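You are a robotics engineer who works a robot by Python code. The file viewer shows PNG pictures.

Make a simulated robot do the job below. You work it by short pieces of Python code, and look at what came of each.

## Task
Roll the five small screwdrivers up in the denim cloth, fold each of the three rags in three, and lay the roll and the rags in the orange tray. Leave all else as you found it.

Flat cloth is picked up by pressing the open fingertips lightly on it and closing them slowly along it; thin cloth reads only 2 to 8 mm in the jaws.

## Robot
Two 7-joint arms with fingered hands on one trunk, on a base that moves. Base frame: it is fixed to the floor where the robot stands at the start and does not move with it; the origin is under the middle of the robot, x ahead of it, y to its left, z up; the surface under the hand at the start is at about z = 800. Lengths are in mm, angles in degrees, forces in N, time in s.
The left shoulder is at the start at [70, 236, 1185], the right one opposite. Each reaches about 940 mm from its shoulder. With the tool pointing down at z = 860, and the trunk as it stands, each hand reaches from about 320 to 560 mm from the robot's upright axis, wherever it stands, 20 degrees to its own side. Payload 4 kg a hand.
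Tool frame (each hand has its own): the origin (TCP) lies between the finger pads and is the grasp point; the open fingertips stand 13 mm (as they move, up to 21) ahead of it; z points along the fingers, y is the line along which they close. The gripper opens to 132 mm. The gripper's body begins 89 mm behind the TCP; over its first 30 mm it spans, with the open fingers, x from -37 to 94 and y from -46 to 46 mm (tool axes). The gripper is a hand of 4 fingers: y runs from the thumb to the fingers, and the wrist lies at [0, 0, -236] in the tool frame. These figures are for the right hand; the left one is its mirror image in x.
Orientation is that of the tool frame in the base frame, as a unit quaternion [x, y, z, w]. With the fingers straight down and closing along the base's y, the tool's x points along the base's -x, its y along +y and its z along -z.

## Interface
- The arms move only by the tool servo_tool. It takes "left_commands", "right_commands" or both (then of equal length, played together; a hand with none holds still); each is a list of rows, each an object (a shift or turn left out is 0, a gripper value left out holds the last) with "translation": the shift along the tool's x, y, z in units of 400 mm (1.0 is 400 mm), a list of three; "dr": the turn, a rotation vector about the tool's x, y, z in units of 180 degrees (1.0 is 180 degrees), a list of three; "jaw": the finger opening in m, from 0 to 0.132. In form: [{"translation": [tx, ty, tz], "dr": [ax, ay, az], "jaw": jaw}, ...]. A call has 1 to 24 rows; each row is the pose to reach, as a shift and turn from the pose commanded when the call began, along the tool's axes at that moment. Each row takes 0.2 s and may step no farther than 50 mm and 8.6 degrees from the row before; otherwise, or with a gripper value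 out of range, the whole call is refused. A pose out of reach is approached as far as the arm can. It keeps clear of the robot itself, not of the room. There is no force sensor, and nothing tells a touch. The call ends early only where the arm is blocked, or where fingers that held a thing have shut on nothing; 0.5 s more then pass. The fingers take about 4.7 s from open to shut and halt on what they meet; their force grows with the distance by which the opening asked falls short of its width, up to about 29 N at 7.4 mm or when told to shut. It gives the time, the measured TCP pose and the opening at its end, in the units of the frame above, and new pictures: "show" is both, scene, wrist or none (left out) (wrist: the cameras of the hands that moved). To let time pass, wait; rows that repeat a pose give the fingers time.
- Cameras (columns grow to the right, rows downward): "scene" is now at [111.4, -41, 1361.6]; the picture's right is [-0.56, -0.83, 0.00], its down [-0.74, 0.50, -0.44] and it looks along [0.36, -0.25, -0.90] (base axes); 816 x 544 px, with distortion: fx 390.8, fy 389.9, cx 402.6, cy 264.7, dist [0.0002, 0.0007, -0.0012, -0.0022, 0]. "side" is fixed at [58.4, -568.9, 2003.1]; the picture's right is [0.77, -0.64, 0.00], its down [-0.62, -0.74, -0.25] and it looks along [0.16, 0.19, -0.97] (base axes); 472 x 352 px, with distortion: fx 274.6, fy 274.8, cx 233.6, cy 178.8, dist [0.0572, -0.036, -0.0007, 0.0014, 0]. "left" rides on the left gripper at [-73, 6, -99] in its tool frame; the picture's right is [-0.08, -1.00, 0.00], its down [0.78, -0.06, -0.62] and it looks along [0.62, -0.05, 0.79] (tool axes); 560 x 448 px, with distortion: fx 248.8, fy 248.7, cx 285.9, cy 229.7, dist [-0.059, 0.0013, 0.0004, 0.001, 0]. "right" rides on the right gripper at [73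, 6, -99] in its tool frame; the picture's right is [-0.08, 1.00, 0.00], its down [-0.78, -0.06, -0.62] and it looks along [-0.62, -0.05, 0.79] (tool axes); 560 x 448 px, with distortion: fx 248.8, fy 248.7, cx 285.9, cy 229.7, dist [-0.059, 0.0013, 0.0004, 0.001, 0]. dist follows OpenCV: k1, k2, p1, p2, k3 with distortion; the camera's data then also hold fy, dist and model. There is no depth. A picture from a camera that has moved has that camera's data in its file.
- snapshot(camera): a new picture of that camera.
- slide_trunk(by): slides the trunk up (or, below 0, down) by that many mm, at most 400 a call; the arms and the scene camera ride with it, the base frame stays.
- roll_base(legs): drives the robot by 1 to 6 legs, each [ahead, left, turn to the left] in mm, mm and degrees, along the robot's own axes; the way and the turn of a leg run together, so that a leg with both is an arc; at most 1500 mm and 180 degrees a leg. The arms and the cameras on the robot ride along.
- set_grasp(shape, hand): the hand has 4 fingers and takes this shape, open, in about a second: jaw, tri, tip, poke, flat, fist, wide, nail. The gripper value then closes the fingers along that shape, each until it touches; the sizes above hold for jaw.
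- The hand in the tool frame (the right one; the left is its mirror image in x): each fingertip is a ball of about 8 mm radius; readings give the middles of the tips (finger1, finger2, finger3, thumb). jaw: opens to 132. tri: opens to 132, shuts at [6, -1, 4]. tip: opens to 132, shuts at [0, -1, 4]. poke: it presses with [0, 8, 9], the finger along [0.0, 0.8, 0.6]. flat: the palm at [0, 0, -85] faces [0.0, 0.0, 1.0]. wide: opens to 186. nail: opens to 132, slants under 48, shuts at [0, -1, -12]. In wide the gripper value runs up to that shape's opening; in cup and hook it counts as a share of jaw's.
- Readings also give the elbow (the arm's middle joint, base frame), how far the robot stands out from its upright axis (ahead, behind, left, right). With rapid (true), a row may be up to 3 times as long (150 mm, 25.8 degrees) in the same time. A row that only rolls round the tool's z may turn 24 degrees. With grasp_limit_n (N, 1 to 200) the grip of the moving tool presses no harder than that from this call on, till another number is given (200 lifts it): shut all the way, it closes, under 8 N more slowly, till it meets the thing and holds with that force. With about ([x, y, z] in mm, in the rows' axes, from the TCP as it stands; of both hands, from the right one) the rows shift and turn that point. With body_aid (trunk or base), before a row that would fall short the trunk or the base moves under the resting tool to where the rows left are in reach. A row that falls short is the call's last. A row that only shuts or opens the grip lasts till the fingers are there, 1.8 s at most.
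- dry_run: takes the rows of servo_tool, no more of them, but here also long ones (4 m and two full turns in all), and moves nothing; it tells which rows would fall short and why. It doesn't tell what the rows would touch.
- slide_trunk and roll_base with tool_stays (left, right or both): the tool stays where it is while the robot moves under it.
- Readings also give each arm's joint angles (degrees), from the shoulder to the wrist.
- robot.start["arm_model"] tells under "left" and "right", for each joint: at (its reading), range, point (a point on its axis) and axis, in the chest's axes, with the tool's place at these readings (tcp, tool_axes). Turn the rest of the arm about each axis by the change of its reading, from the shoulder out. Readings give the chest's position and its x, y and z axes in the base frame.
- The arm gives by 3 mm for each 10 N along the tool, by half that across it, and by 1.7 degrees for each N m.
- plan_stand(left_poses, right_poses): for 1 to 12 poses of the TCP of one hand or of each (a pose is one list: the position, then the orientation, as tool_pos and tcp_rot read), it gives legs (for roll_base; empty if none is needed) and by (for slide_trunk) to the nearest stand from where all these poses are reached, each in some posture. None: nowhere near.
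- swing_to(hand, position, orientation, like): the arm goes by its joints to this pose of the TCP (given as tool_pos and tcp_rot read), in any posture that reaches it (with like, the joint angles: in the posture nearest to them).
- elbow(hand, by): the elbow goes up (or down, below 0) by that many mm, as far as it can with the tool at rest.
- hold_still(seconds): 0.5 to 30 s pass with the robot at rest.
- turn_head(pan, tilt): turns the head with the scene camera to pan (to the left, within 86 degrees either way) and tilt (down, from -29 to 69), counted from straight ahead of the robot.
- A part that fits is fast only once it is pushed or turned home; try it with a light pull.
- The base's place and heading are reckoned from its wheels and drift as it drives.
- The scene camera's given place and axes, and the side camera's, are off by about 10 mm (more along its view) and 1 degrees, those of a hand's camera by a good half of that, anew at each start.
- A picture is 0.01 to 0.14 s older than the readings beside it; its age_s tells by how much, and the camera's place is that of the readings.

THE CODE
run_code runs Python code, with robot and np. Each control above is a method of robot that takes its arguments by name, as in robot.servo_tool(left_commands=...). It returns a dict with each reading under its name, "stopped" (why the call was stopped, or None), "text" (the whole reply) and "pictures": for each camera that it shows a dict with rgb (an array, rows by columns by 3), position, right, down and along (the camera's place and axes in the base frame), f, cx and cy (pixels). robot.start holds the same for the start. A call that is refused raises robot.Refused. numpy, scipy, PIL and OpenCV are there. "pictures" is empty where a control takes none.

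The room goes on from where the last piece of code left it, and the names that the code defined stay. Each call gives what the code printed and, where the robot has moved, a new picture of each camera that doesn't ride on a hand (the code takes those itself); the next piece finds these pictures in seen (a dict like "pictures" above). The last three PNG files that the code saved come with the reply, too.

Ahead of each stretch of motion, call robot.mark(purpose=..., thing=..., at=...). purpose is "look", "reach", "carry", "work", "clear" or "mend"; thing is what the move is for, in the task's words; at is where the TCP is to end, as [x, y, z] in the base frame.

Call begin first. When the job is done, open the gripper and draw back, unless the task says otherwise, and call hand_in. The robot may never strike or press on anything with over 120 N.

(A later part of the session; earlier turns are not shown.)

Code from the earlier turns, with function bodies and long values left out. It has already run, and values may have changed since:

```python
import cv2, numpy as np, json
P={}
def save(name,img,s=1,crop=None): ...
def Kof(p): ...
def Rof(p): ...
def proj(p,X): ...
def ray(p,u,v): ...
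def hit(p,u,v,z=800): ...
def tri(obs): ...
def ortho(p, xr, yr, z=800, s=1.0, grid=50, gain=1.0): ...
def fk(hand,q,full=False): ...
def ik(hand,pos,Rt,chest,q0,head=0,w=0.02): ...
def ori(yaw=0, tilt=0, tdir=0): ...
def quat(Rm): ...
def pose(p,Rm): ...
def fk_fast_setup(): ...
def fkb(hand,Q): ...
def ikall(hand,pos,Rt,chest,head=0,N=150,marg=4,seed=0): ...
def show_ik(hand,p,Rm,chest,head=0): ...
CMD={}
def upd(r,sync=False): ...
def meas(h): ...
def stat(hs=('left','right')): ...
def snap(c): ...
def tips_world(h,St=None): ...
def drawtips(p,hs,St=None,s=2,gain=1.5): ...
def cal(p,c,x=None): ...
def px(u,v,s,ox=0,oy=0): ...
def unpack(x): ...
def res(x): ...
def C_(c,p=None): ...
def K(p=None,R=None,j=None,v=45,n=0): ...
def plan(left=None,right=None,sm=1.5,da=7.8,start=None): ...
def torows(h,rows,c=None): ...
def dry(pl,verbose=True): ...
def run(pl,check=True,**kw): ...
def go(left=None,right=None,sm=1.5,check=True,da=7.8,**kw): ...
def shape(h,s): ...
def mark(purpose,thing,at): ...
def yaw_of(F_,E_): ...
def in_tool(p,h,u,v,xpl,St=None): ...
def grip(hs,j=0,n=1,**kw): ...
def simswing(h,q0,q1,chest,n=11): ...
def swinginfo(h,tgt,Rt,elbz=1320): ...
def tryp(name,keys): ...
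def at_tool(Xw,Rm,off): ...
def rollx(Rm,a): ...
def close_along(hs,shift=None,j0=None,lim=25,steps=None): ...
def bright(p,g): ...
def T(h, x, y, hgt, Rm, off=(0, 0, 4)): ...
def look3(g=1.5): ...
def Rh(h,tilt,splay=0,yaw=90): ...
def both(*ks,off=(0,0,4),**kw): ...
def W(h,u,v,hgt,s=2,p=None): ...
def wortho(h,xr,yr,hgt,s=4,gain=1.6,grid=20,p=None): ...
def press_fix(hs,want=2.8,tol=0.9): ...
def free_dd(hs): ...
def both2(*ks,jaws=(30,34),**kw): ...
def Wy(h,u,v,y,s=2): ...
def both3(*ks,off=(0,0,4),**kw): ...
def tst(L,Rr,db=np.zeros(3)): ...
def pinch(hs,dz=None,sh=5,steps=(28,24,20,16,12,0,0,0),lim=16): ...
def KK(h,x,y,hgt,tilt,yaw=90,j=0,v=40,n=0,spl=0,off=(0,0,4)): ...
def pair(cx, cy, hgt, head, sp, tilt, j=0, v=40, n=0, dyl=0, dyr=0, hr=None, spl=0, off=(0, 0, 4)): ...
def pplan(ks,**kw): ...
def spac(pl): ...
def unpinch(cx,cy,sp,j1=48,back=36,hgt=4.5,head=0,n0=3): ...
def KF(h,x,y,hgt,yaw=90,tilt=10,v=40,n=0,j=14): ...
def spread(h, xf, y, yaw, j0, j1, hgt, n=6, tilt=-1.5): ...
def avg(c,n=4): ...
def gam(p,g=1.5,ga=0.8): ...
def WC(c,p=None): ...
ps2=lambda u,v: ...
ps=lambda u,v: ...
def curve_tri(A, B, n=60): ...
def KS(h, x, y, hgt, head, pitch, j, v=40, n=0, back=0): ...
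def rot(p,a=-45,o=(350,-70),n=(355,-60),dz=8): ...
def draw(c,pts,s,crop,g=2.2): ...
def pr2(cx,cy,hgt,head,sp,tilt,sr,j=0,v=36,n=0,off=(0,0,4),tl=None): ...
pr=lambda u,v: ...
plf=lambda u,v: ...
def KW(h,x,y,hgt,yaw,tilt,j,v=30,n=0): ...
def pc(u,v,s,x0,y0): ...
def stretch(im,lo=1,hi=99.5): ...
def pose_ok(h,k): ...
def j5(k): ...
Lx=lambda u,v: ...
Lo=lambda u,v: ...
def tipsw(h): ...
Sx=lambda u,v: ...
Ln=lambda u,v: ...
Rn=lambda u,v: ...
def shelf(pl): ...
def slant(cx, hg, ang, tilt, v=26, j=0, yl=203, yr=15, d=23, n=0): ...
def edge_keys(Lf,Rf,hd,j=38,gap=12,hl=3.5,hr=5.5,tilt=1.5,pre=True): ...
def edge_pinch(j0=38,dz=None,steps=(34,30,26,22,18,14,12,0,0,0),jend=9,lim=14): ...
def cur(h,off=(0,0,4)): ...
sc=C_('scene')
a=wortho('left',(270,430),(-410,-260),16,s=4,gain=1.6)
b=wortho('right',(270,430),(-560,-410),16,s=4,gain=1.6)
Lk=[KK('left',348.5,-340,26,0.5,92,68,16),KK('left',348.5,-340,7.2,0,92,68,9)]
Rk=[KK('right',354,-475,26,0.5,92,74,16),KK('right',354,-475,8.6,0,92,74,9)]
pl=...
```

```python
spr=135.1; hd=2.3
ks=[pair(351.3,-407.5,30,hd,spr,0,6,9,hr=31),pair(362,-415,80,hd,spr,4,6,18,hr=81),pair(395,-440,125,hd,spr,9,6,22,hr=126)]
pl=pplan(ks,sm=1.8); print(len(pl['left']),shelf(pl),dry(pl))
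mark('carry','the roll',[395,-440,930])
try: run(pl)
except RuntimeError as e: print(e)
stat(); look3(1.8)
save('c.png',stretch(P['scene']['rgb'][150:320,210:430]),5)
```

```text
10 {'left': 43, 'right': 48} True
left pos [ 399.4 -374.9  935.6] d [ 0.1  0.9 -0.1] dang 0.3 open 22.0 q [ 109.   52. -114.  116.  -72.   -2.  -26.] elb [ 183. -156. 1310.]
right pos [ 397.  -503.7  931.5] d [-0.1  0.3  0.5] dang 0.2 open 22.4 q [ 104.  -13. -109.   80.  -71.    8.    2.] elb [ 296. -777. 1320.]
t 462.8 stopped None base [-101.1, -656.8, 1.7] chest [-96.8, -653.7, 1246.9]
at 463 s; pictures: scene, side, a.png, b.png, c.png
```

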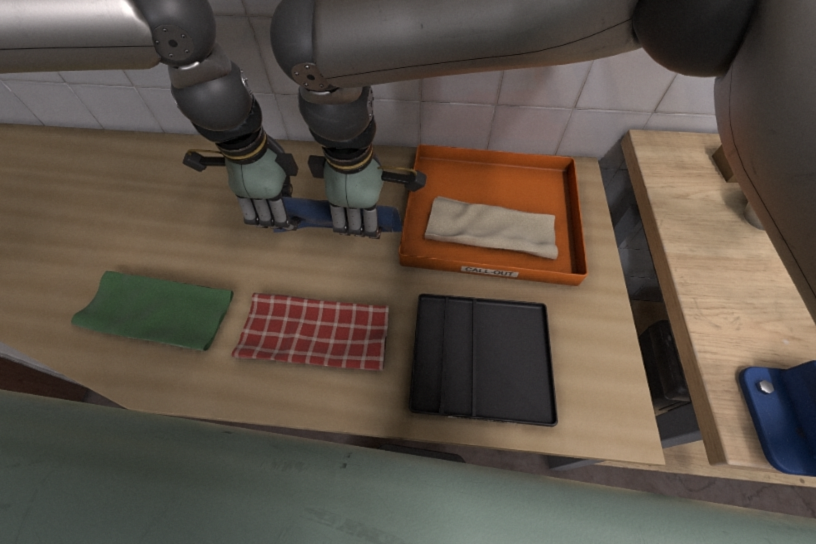

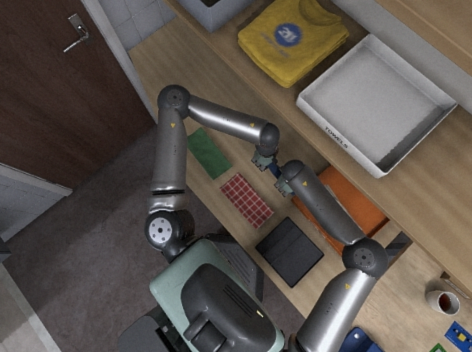

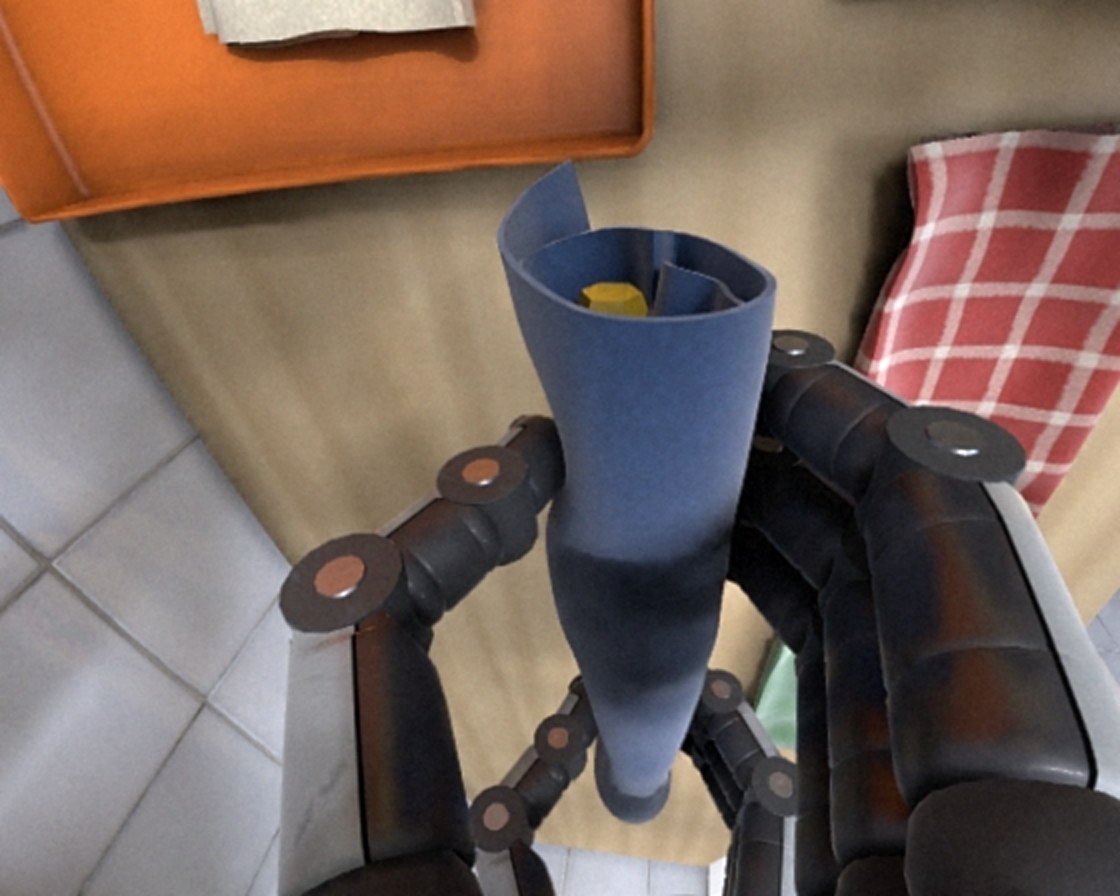

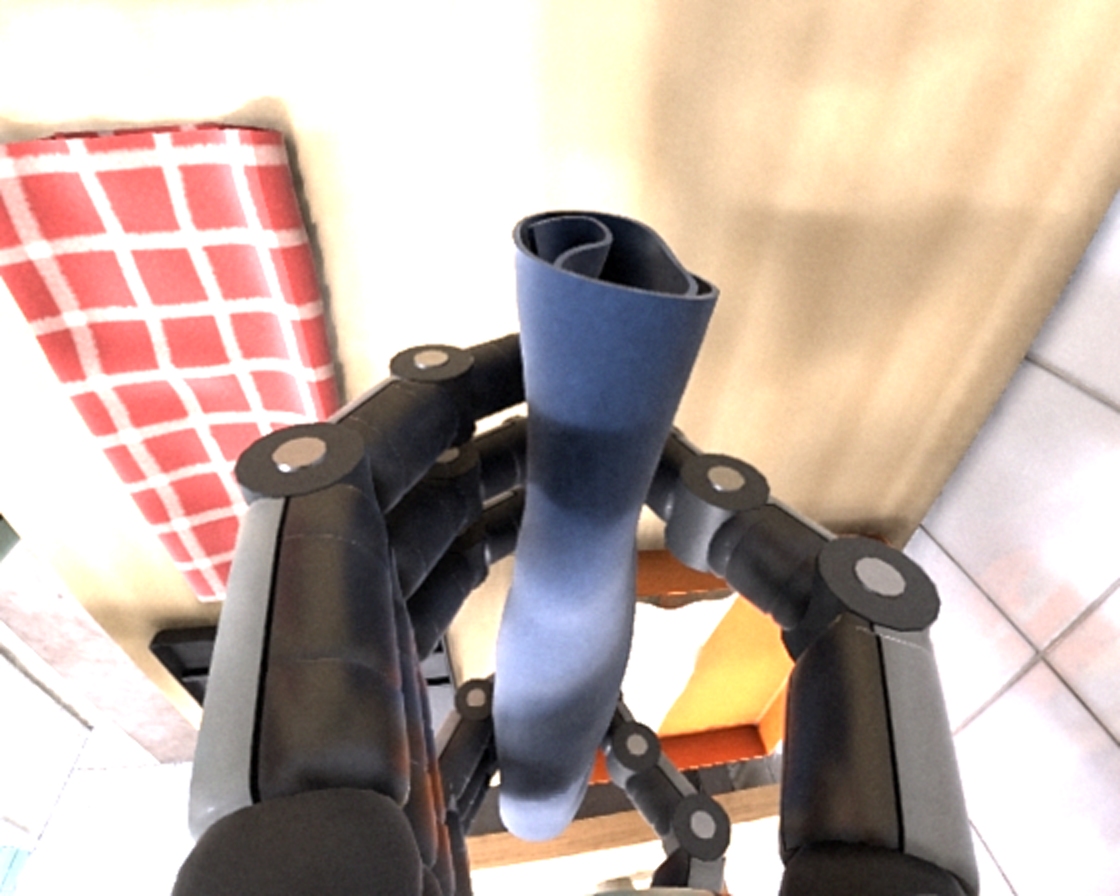

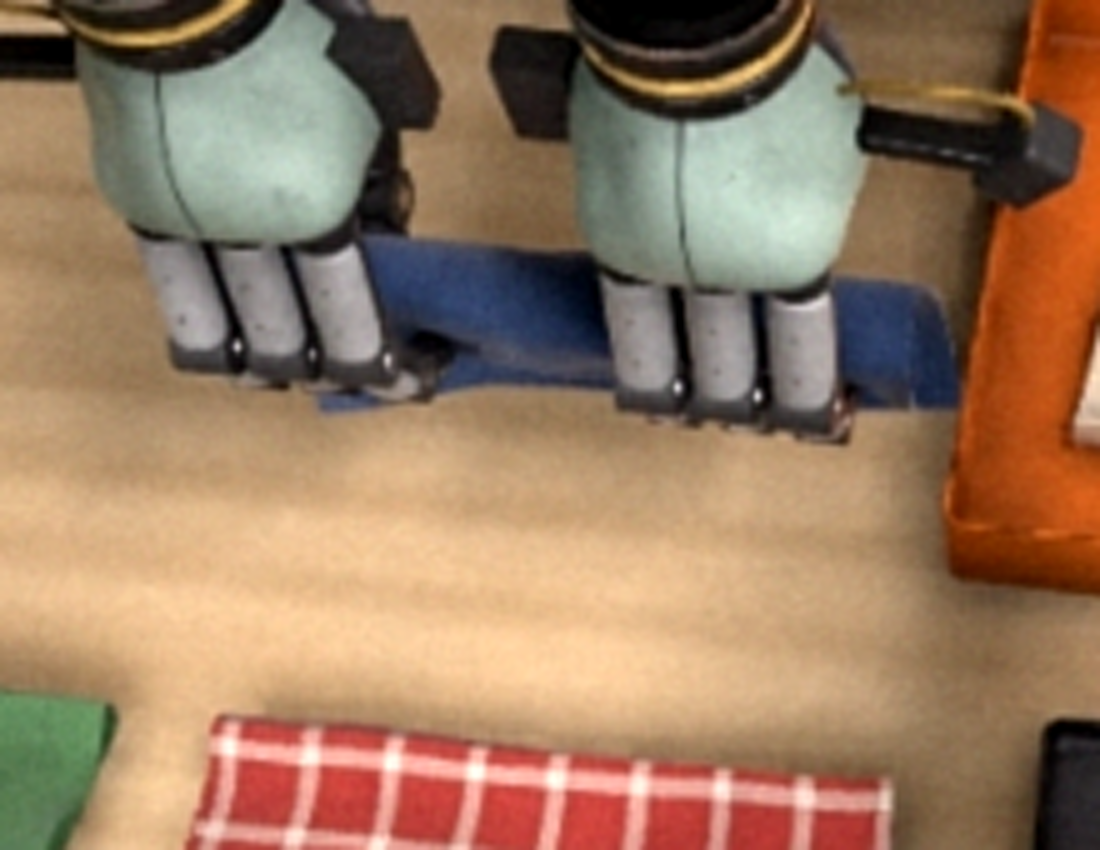

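```python
hd=2
ks=[pair(470,-560,138,hd,spr,14,6,30,hr=139),pair(572,-700,130,hd,spr,17,6,30,hr=131),pair(582,-719,88,hd,spr,17,6,18,hr=89),pair(600,-719,48,hd,spr,17,6,14,hr=49),pair(616,-718,22,hd,spr,16,6,10,hr=23)]
pl=pplan(ks,sm=1.8); print(len(pl['left']),shelf(pl),dry(pl))
mark('carry','the roll',[616,-718,826])
try: run(pl)
except RuntimeError as e: print(e)
stat(); look3(1.6); print(tipsw('left').round(),tipsw('right').round())
```

```text
22 {'left': 37, 'right': 41} True
left pos [ 622.2 -658.5  833.1] d [ 2.  -4.7  0.5] dang 0.4 open 22.0 q [  86.  -12. -120.   33.  -60.    9.  -36.] elb [ 297. -513. 1212.]
right pos [ 617.3 -784.5  828.1] d [ 0.  -2.5  0.3] dang 0.3 open 22.0 q [  94.   14. -125.   64.  -50.    5.  -35.] elb [ 319. -939. 1255.]
t 468.0 stopped None base [-101.0, -656.9, 1.7] chest [-95.3, -657.3, 1247.4]
[[ 596. -632.  821.]
 [ 597. -655.  821.]
 [ 598. -680.  821.]
 [ 631. -655.  833.]] [[ 601. -812.  821.]
 [ 604. -788.  823.]
 [ 601. -765.  823.]
 [ 635. -786.  834.]]
at 468 s; pictures: scene, side, a.png, b.png
```

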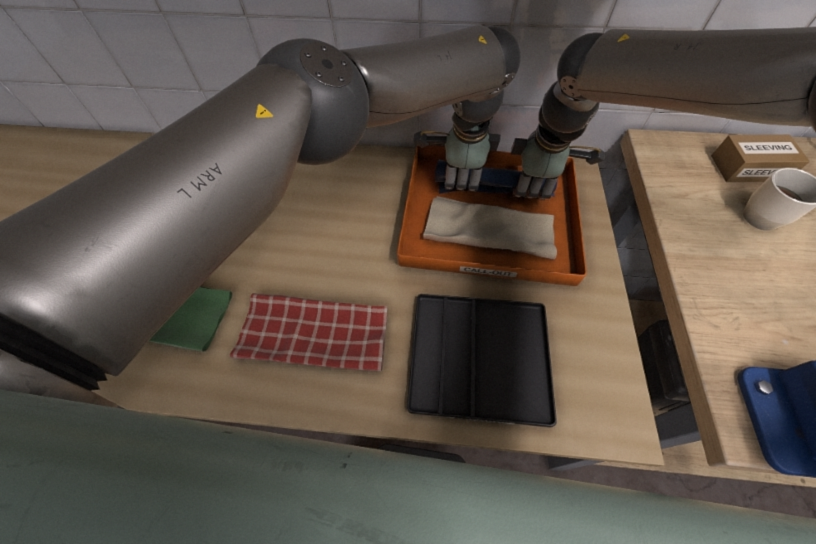

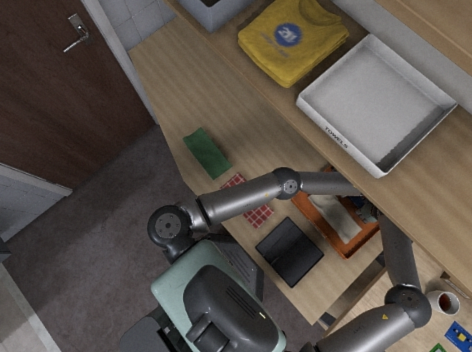

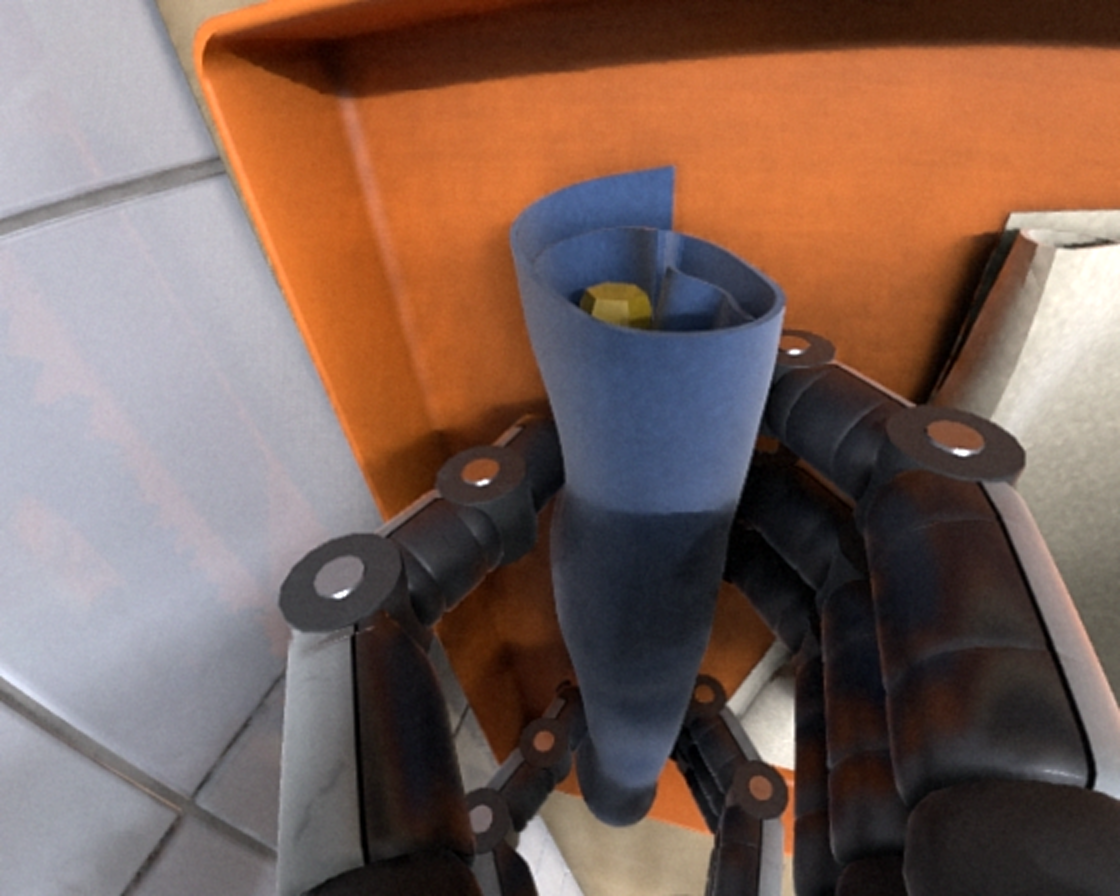

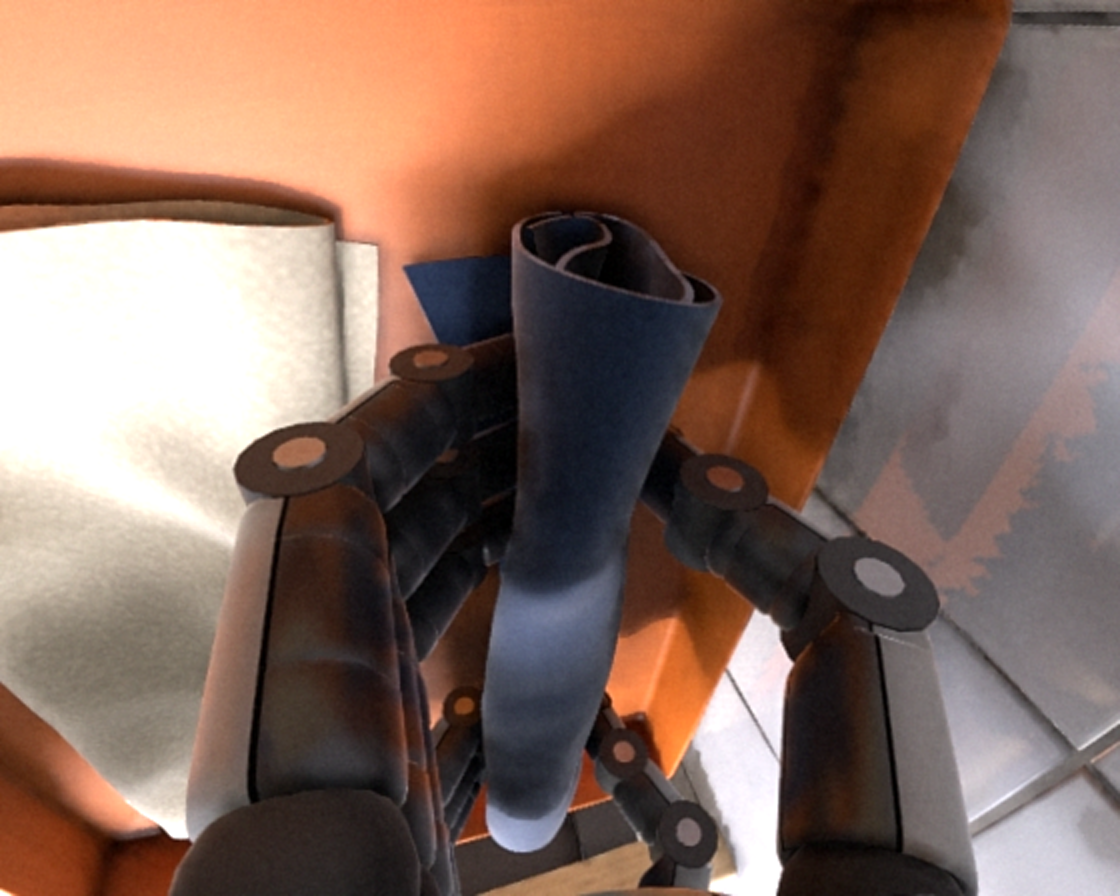

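```python
ks=[pair(617,-718,16,hd,spr,15,6,6,hr=17),pair(617,-718,16,hd,spr,15,6,6,0.7,hr=17),pair(617,-718,17,hd,spr,15,30,6,2.5,hr=18),pair(617,-718,21,hd,spr,15,60,6,5.5,hr=22),pair(611,-718,50,hd,spr,15,62,12,hr=51),pair(590,-712,82,hd,spr+6,15,62,20,hr=83)]
pl=pplan(ks,sm=1.0); print(len(pl['left']),shelf(pl),dry(pl),[round(r[2]) for r in pl['left']])
mark('clear','the roll',[590,-712,886])
try: run(pl)
except RuntimeError as e: print(e)
stat(); look3(1.6)
```

```text
16 {'left': 93, 'right': 98} True [6, 30, 30, 30, 60, 60, 60, 60, 60, 60, 62, 62, 62, 62, 62, 62]
left pos [ 594.1 -643.8  892.4] d [-0.1  1.  -0.3] dang 0.2 open 62.3 q [  94.   -2. -112.   54.  -66.    4.  -30.] elb [ 309. -454. 1262.]
right pos [ 591.1 -779.4  888.5] d [-0.3 -0.4  0.6] dang 0.3 open 61.9 q [ 102.   17. -124.   75.  -56.    6.  -30.] elb [ 312. -959. 1301.]
t 473.1 stopped None base [-101.0, -656.9, 1.7] chest [-95.7, -656.6, 1246.7]
at 473 s; pictures: scene, side, a.png, b.png
```

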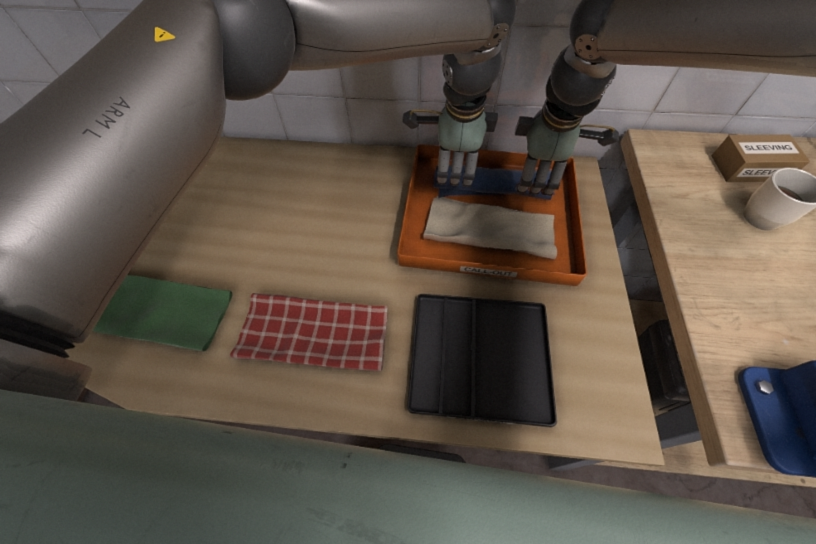

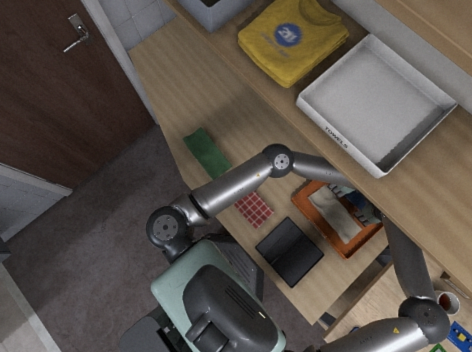

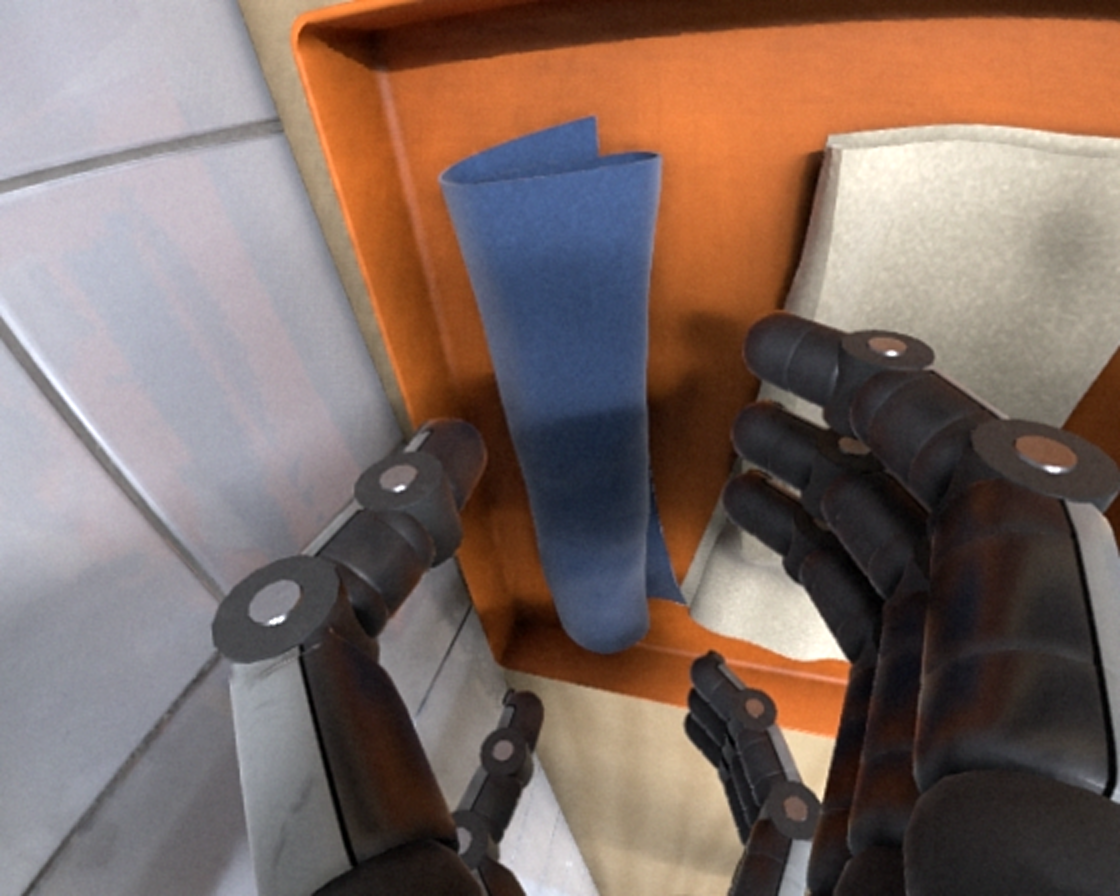

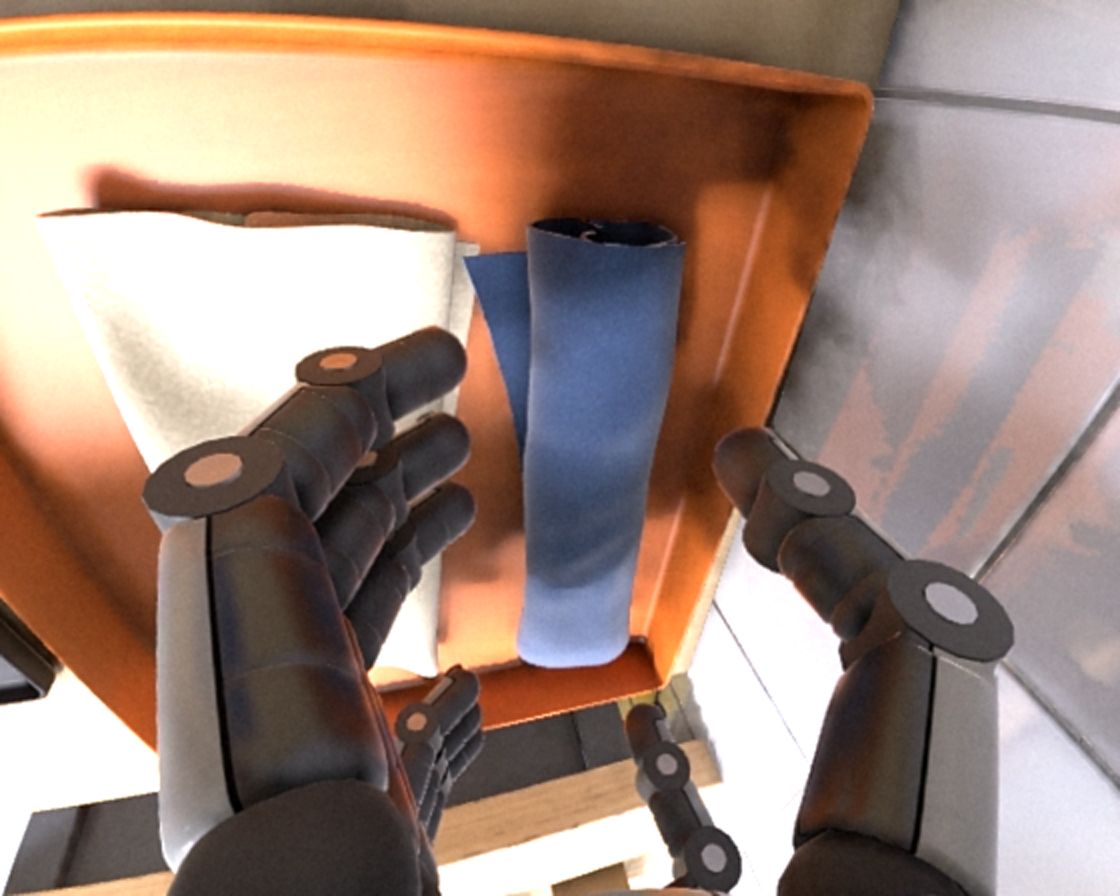

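```python
ks=[pair(480,-690,92,2,155,11,38,42),pair(268,-657,72,1.7,165,2,38,42)]
pl=pplan(ks,sm=1.8); print(len(pl['left']),shelf(pl),dry(pl))
mark('reach','green rag',[205,-165,876])
try:
    run(pl)
    r=robot.roll_base(legs=[[-50,498,0]]); upd(r,sync=True); print(r['stopped'])
except RuntimeError as e: print(e)
stat(); look3(1.6)
a=wortho('left',(130,330),(-170,0),8,s=3.5,gain=1.6); b=wortho('right',(130,330),(-330,-160),8,s=3.5,gain=1.6)
save('c.png',np.hstack([a,b])); print(cur('left').round(),cur('right').round())
```

```text
10 {'left': 80, 'right': 85} True
None
left pos [206.1 -83.8 882.7] d [0. 0. 0.] dang 0.0 open 38.0 q [ 101.   20. -112.  126.  -70.   -4.   14.] elb [ 223.  178. 1300.]
right pos [ 204.5 -242.2  876.9] d [0. 0. 0.] dang 0.0 open 37.2 q [ 103.   22. -116.  129.  -67.   -6.   13.] elb [ 240. -493. 1307.]
t 479.4 stopped None base [-166.0, -162.9, 1.7] chest [-163.3, -165.9, 1247.2]
[199. -80.  72.] [ 205. -246.   72.]
at 479 s; pictures: scene, side, a.png, b.png, c.png
```

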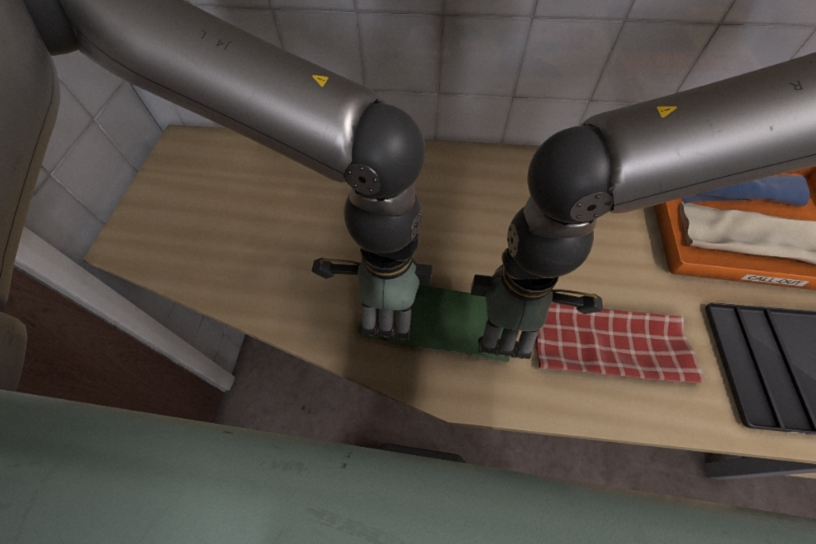

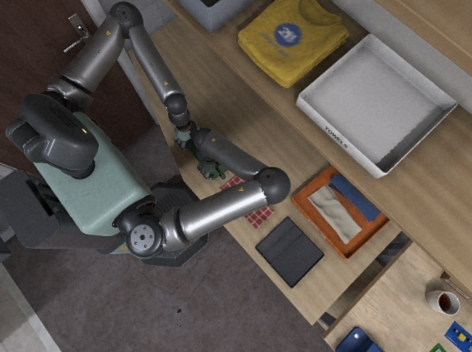

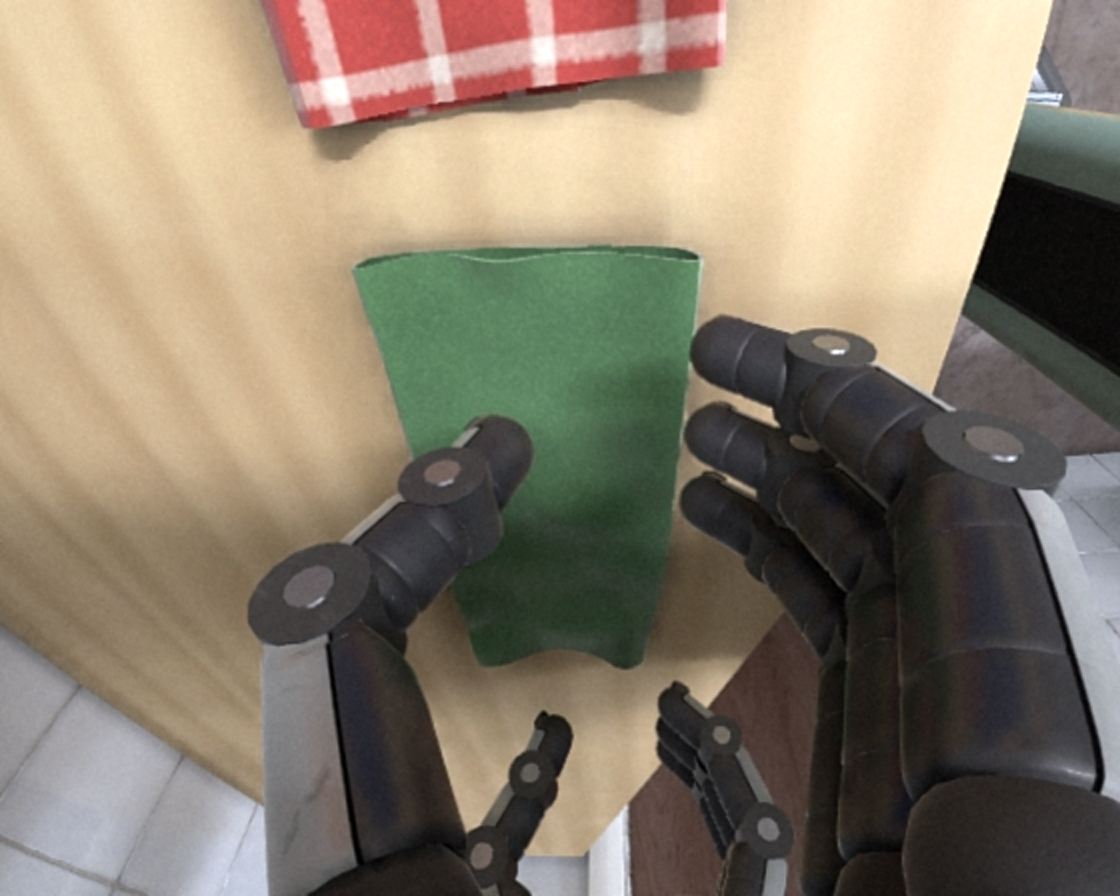

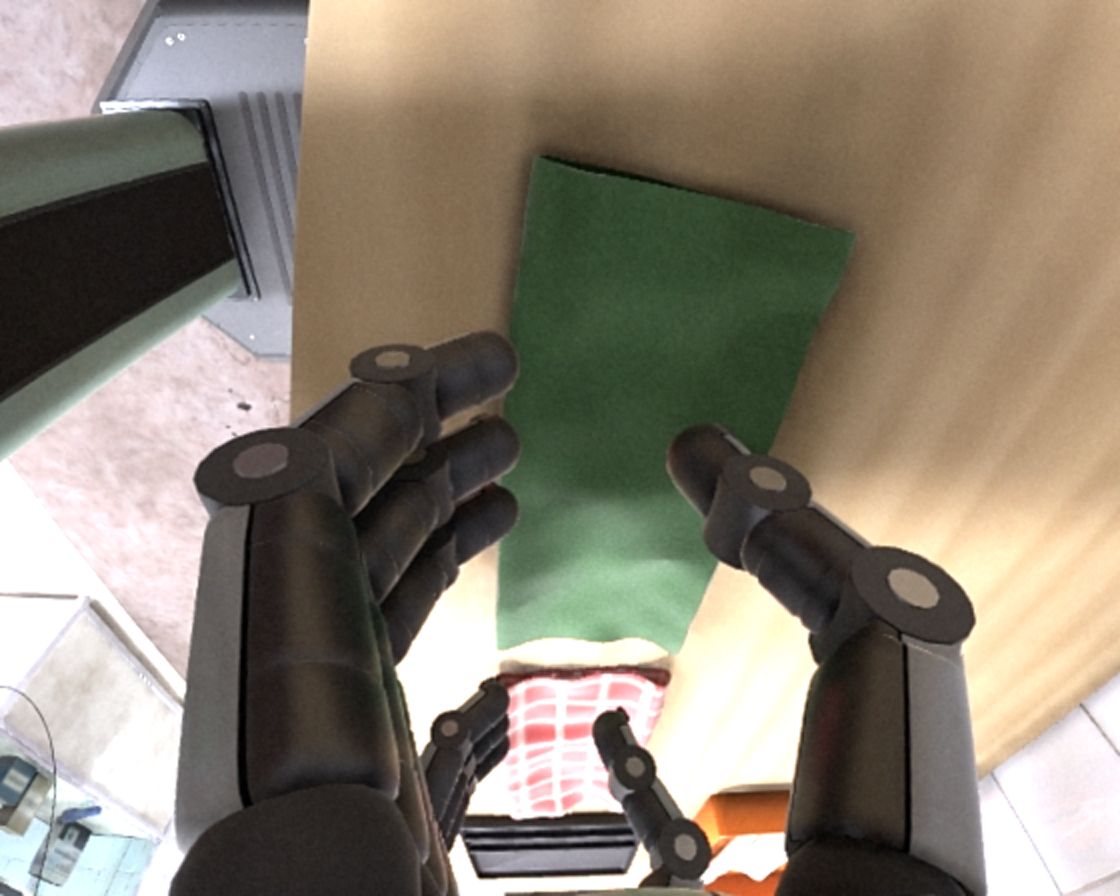

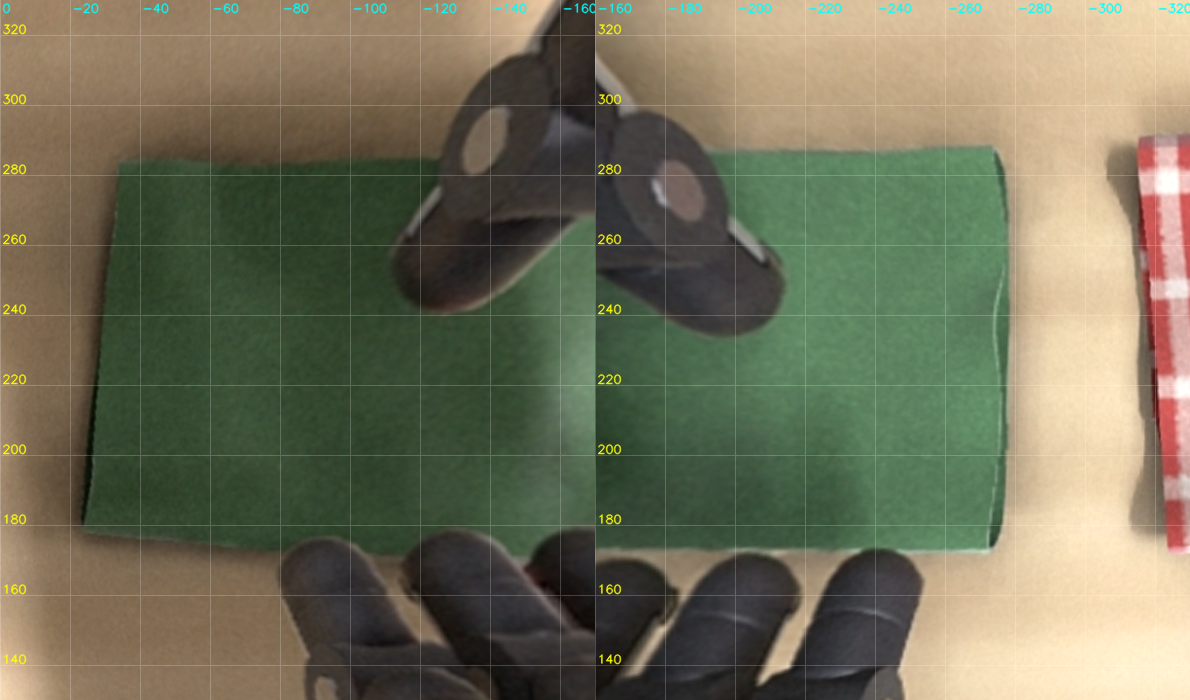

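```python
hd=0
Lk,Rk=edge_keys((173.5,-68),(173,-232),hd,hl=3.0,hr=5.6,tilt=0.8)
pl=plan(Lk,Rk,sm=1.2); print(len(pl['left']),spac(pl),dry(pl))
mark('reach','green rag: closed fold',[189,-150,809])
try:
    run(pl); stat(); print(tipsw('left').round(),tipsw('right').round())
except RuntimeError as e: print(e)
look3(1.6)
```

```text
7 [165, 164, 164, 164, 164, 164, 164] True
left pos [195.4 -69.3 816.1] d [-0.7  2.   0.9] dang 0.3 open 38.0 q [  93.   21. -118.  123.  -66.  -13.    7.] elb [ 225.  184. 1250.]
right pos [ 187.5 -226.3  814.4] d [-0.4  2.2  2.4] dang 0.5 open 37.6 q [  94.   18. -120.  124.  -64.  -13.   14.] elb [ 251. -467. 1256.]
t 481.3 stopped None base [-166.1, -162.4, 1.7] chest [-164.8, -163.2, 1247.4]
[[161. -44. 808.]
 [160. -66. 808.]
 [160. -89. 808.]
 [216. -66. 810.]] [[ 161. -253.  812.]
 [ 161. -230.  811.]
 [ 161. -207.  812.]
 [ 215. -230.  815.]]
at 481 s; pictures: scene, side, a.png, b.png
```

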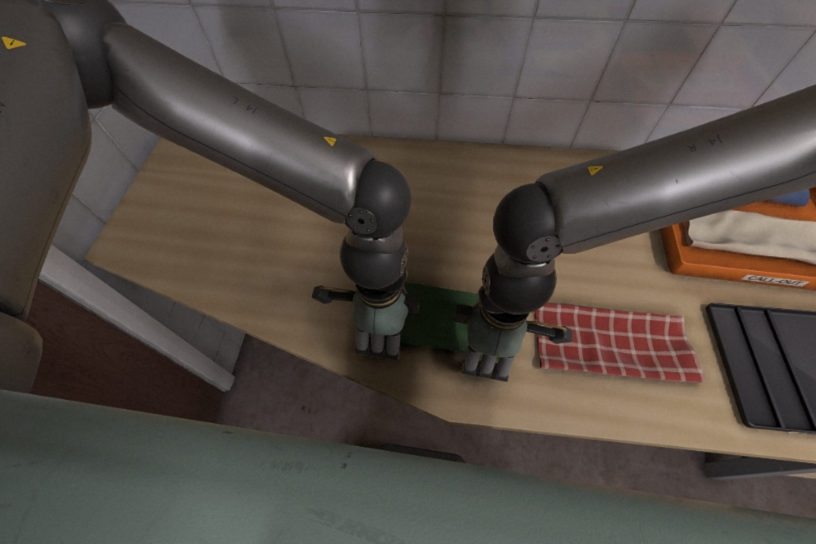

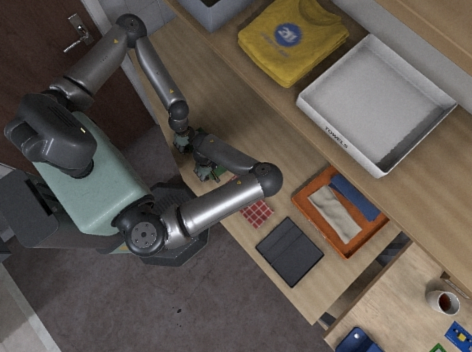

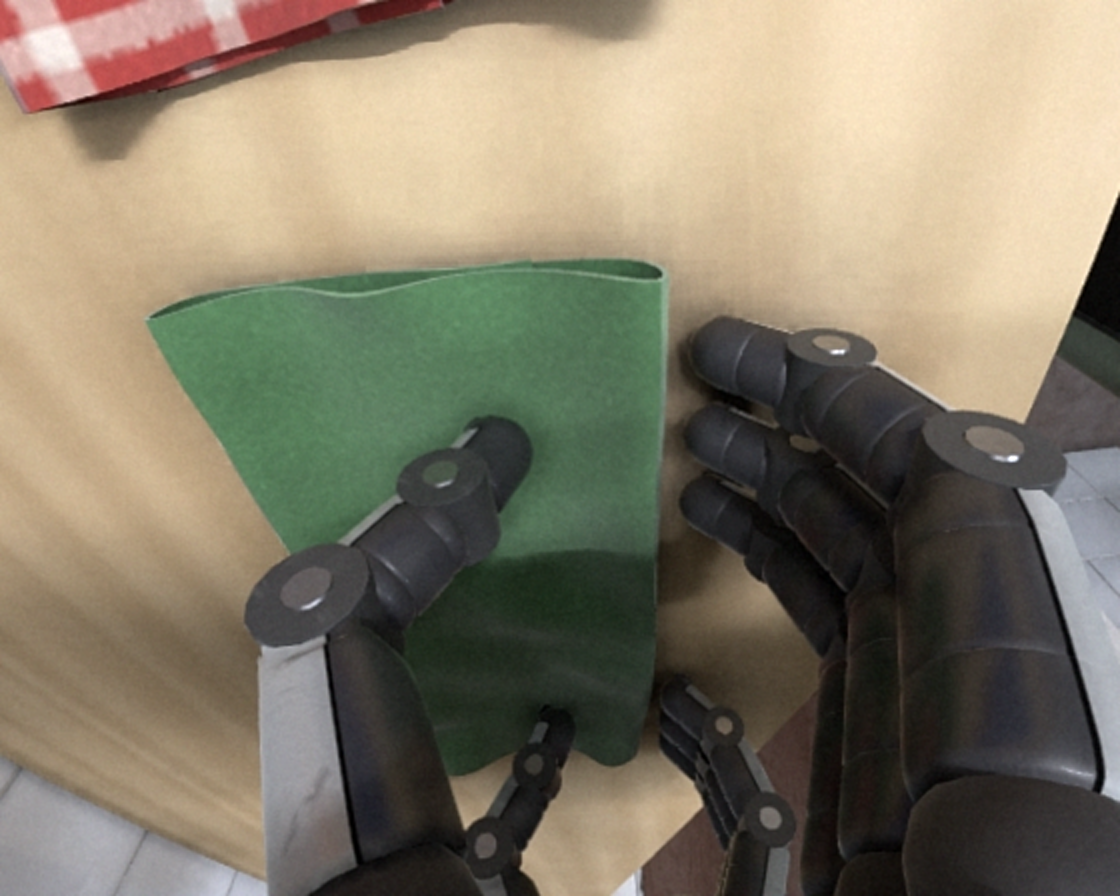

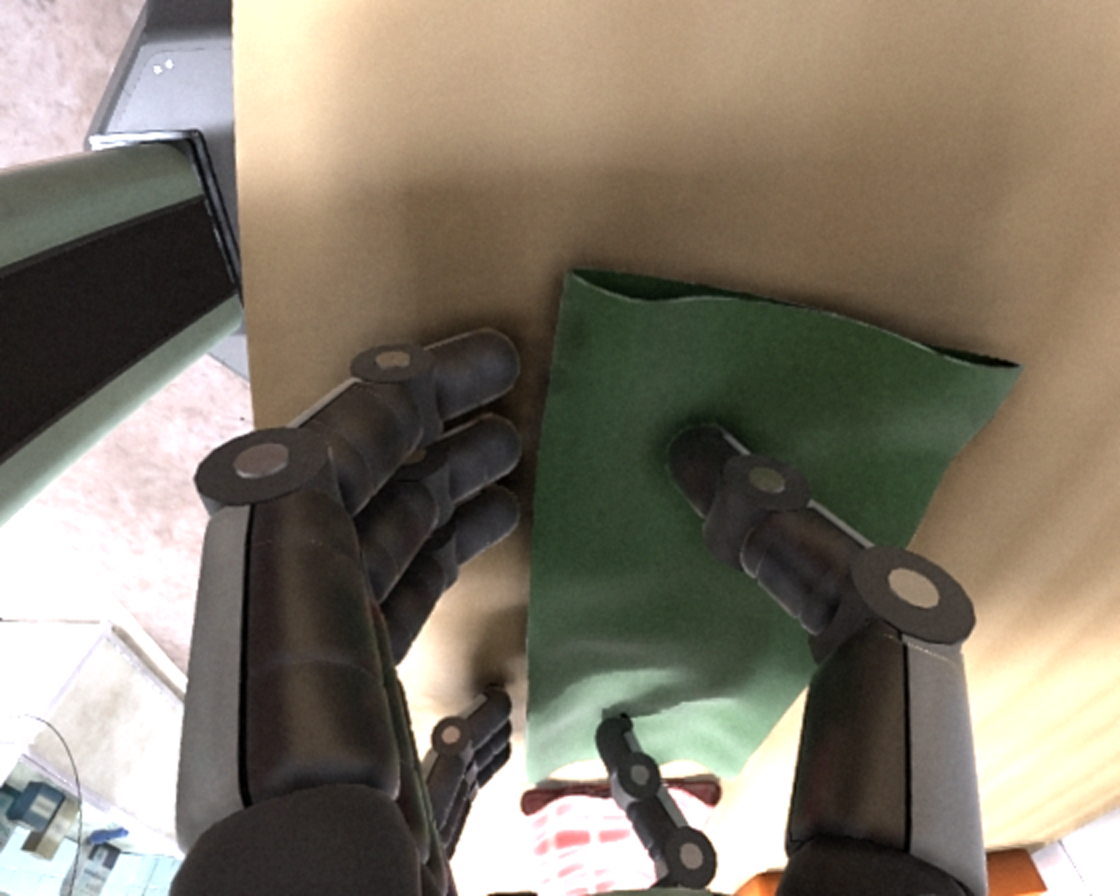

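```python
mark('work','green rag: pinch the folded edge',[203,-150,809])
try: edge_pinch(38,dz={'left':-0.6,'right':0.2})
except RuntimeError as e: print(e)
stat(); look3(1.7)
```

```text
left pos [209.8 -70.3 815.5] d [-0.8  1.   0.9] dang 0.3 open 7.6 q [  93.   21. -118.  120.  -65.  -12.    4.] elb [ 225.  185. 1251.]
right pos [ 201.7 -225.9  814.1] d [-0.7  2.6  1.9] dang 0.3 open 6.8 q [  94.   19. -119.  122.  -64.  -12.   11.] elb [ 250. -470. 1256.]
t 484.0 stopped None base [-166.1, -162.4, 1.7] chest [-164.7, -163.2, 1247.3]
at 484 s; pictures: scene, side, a.png, b.png
```

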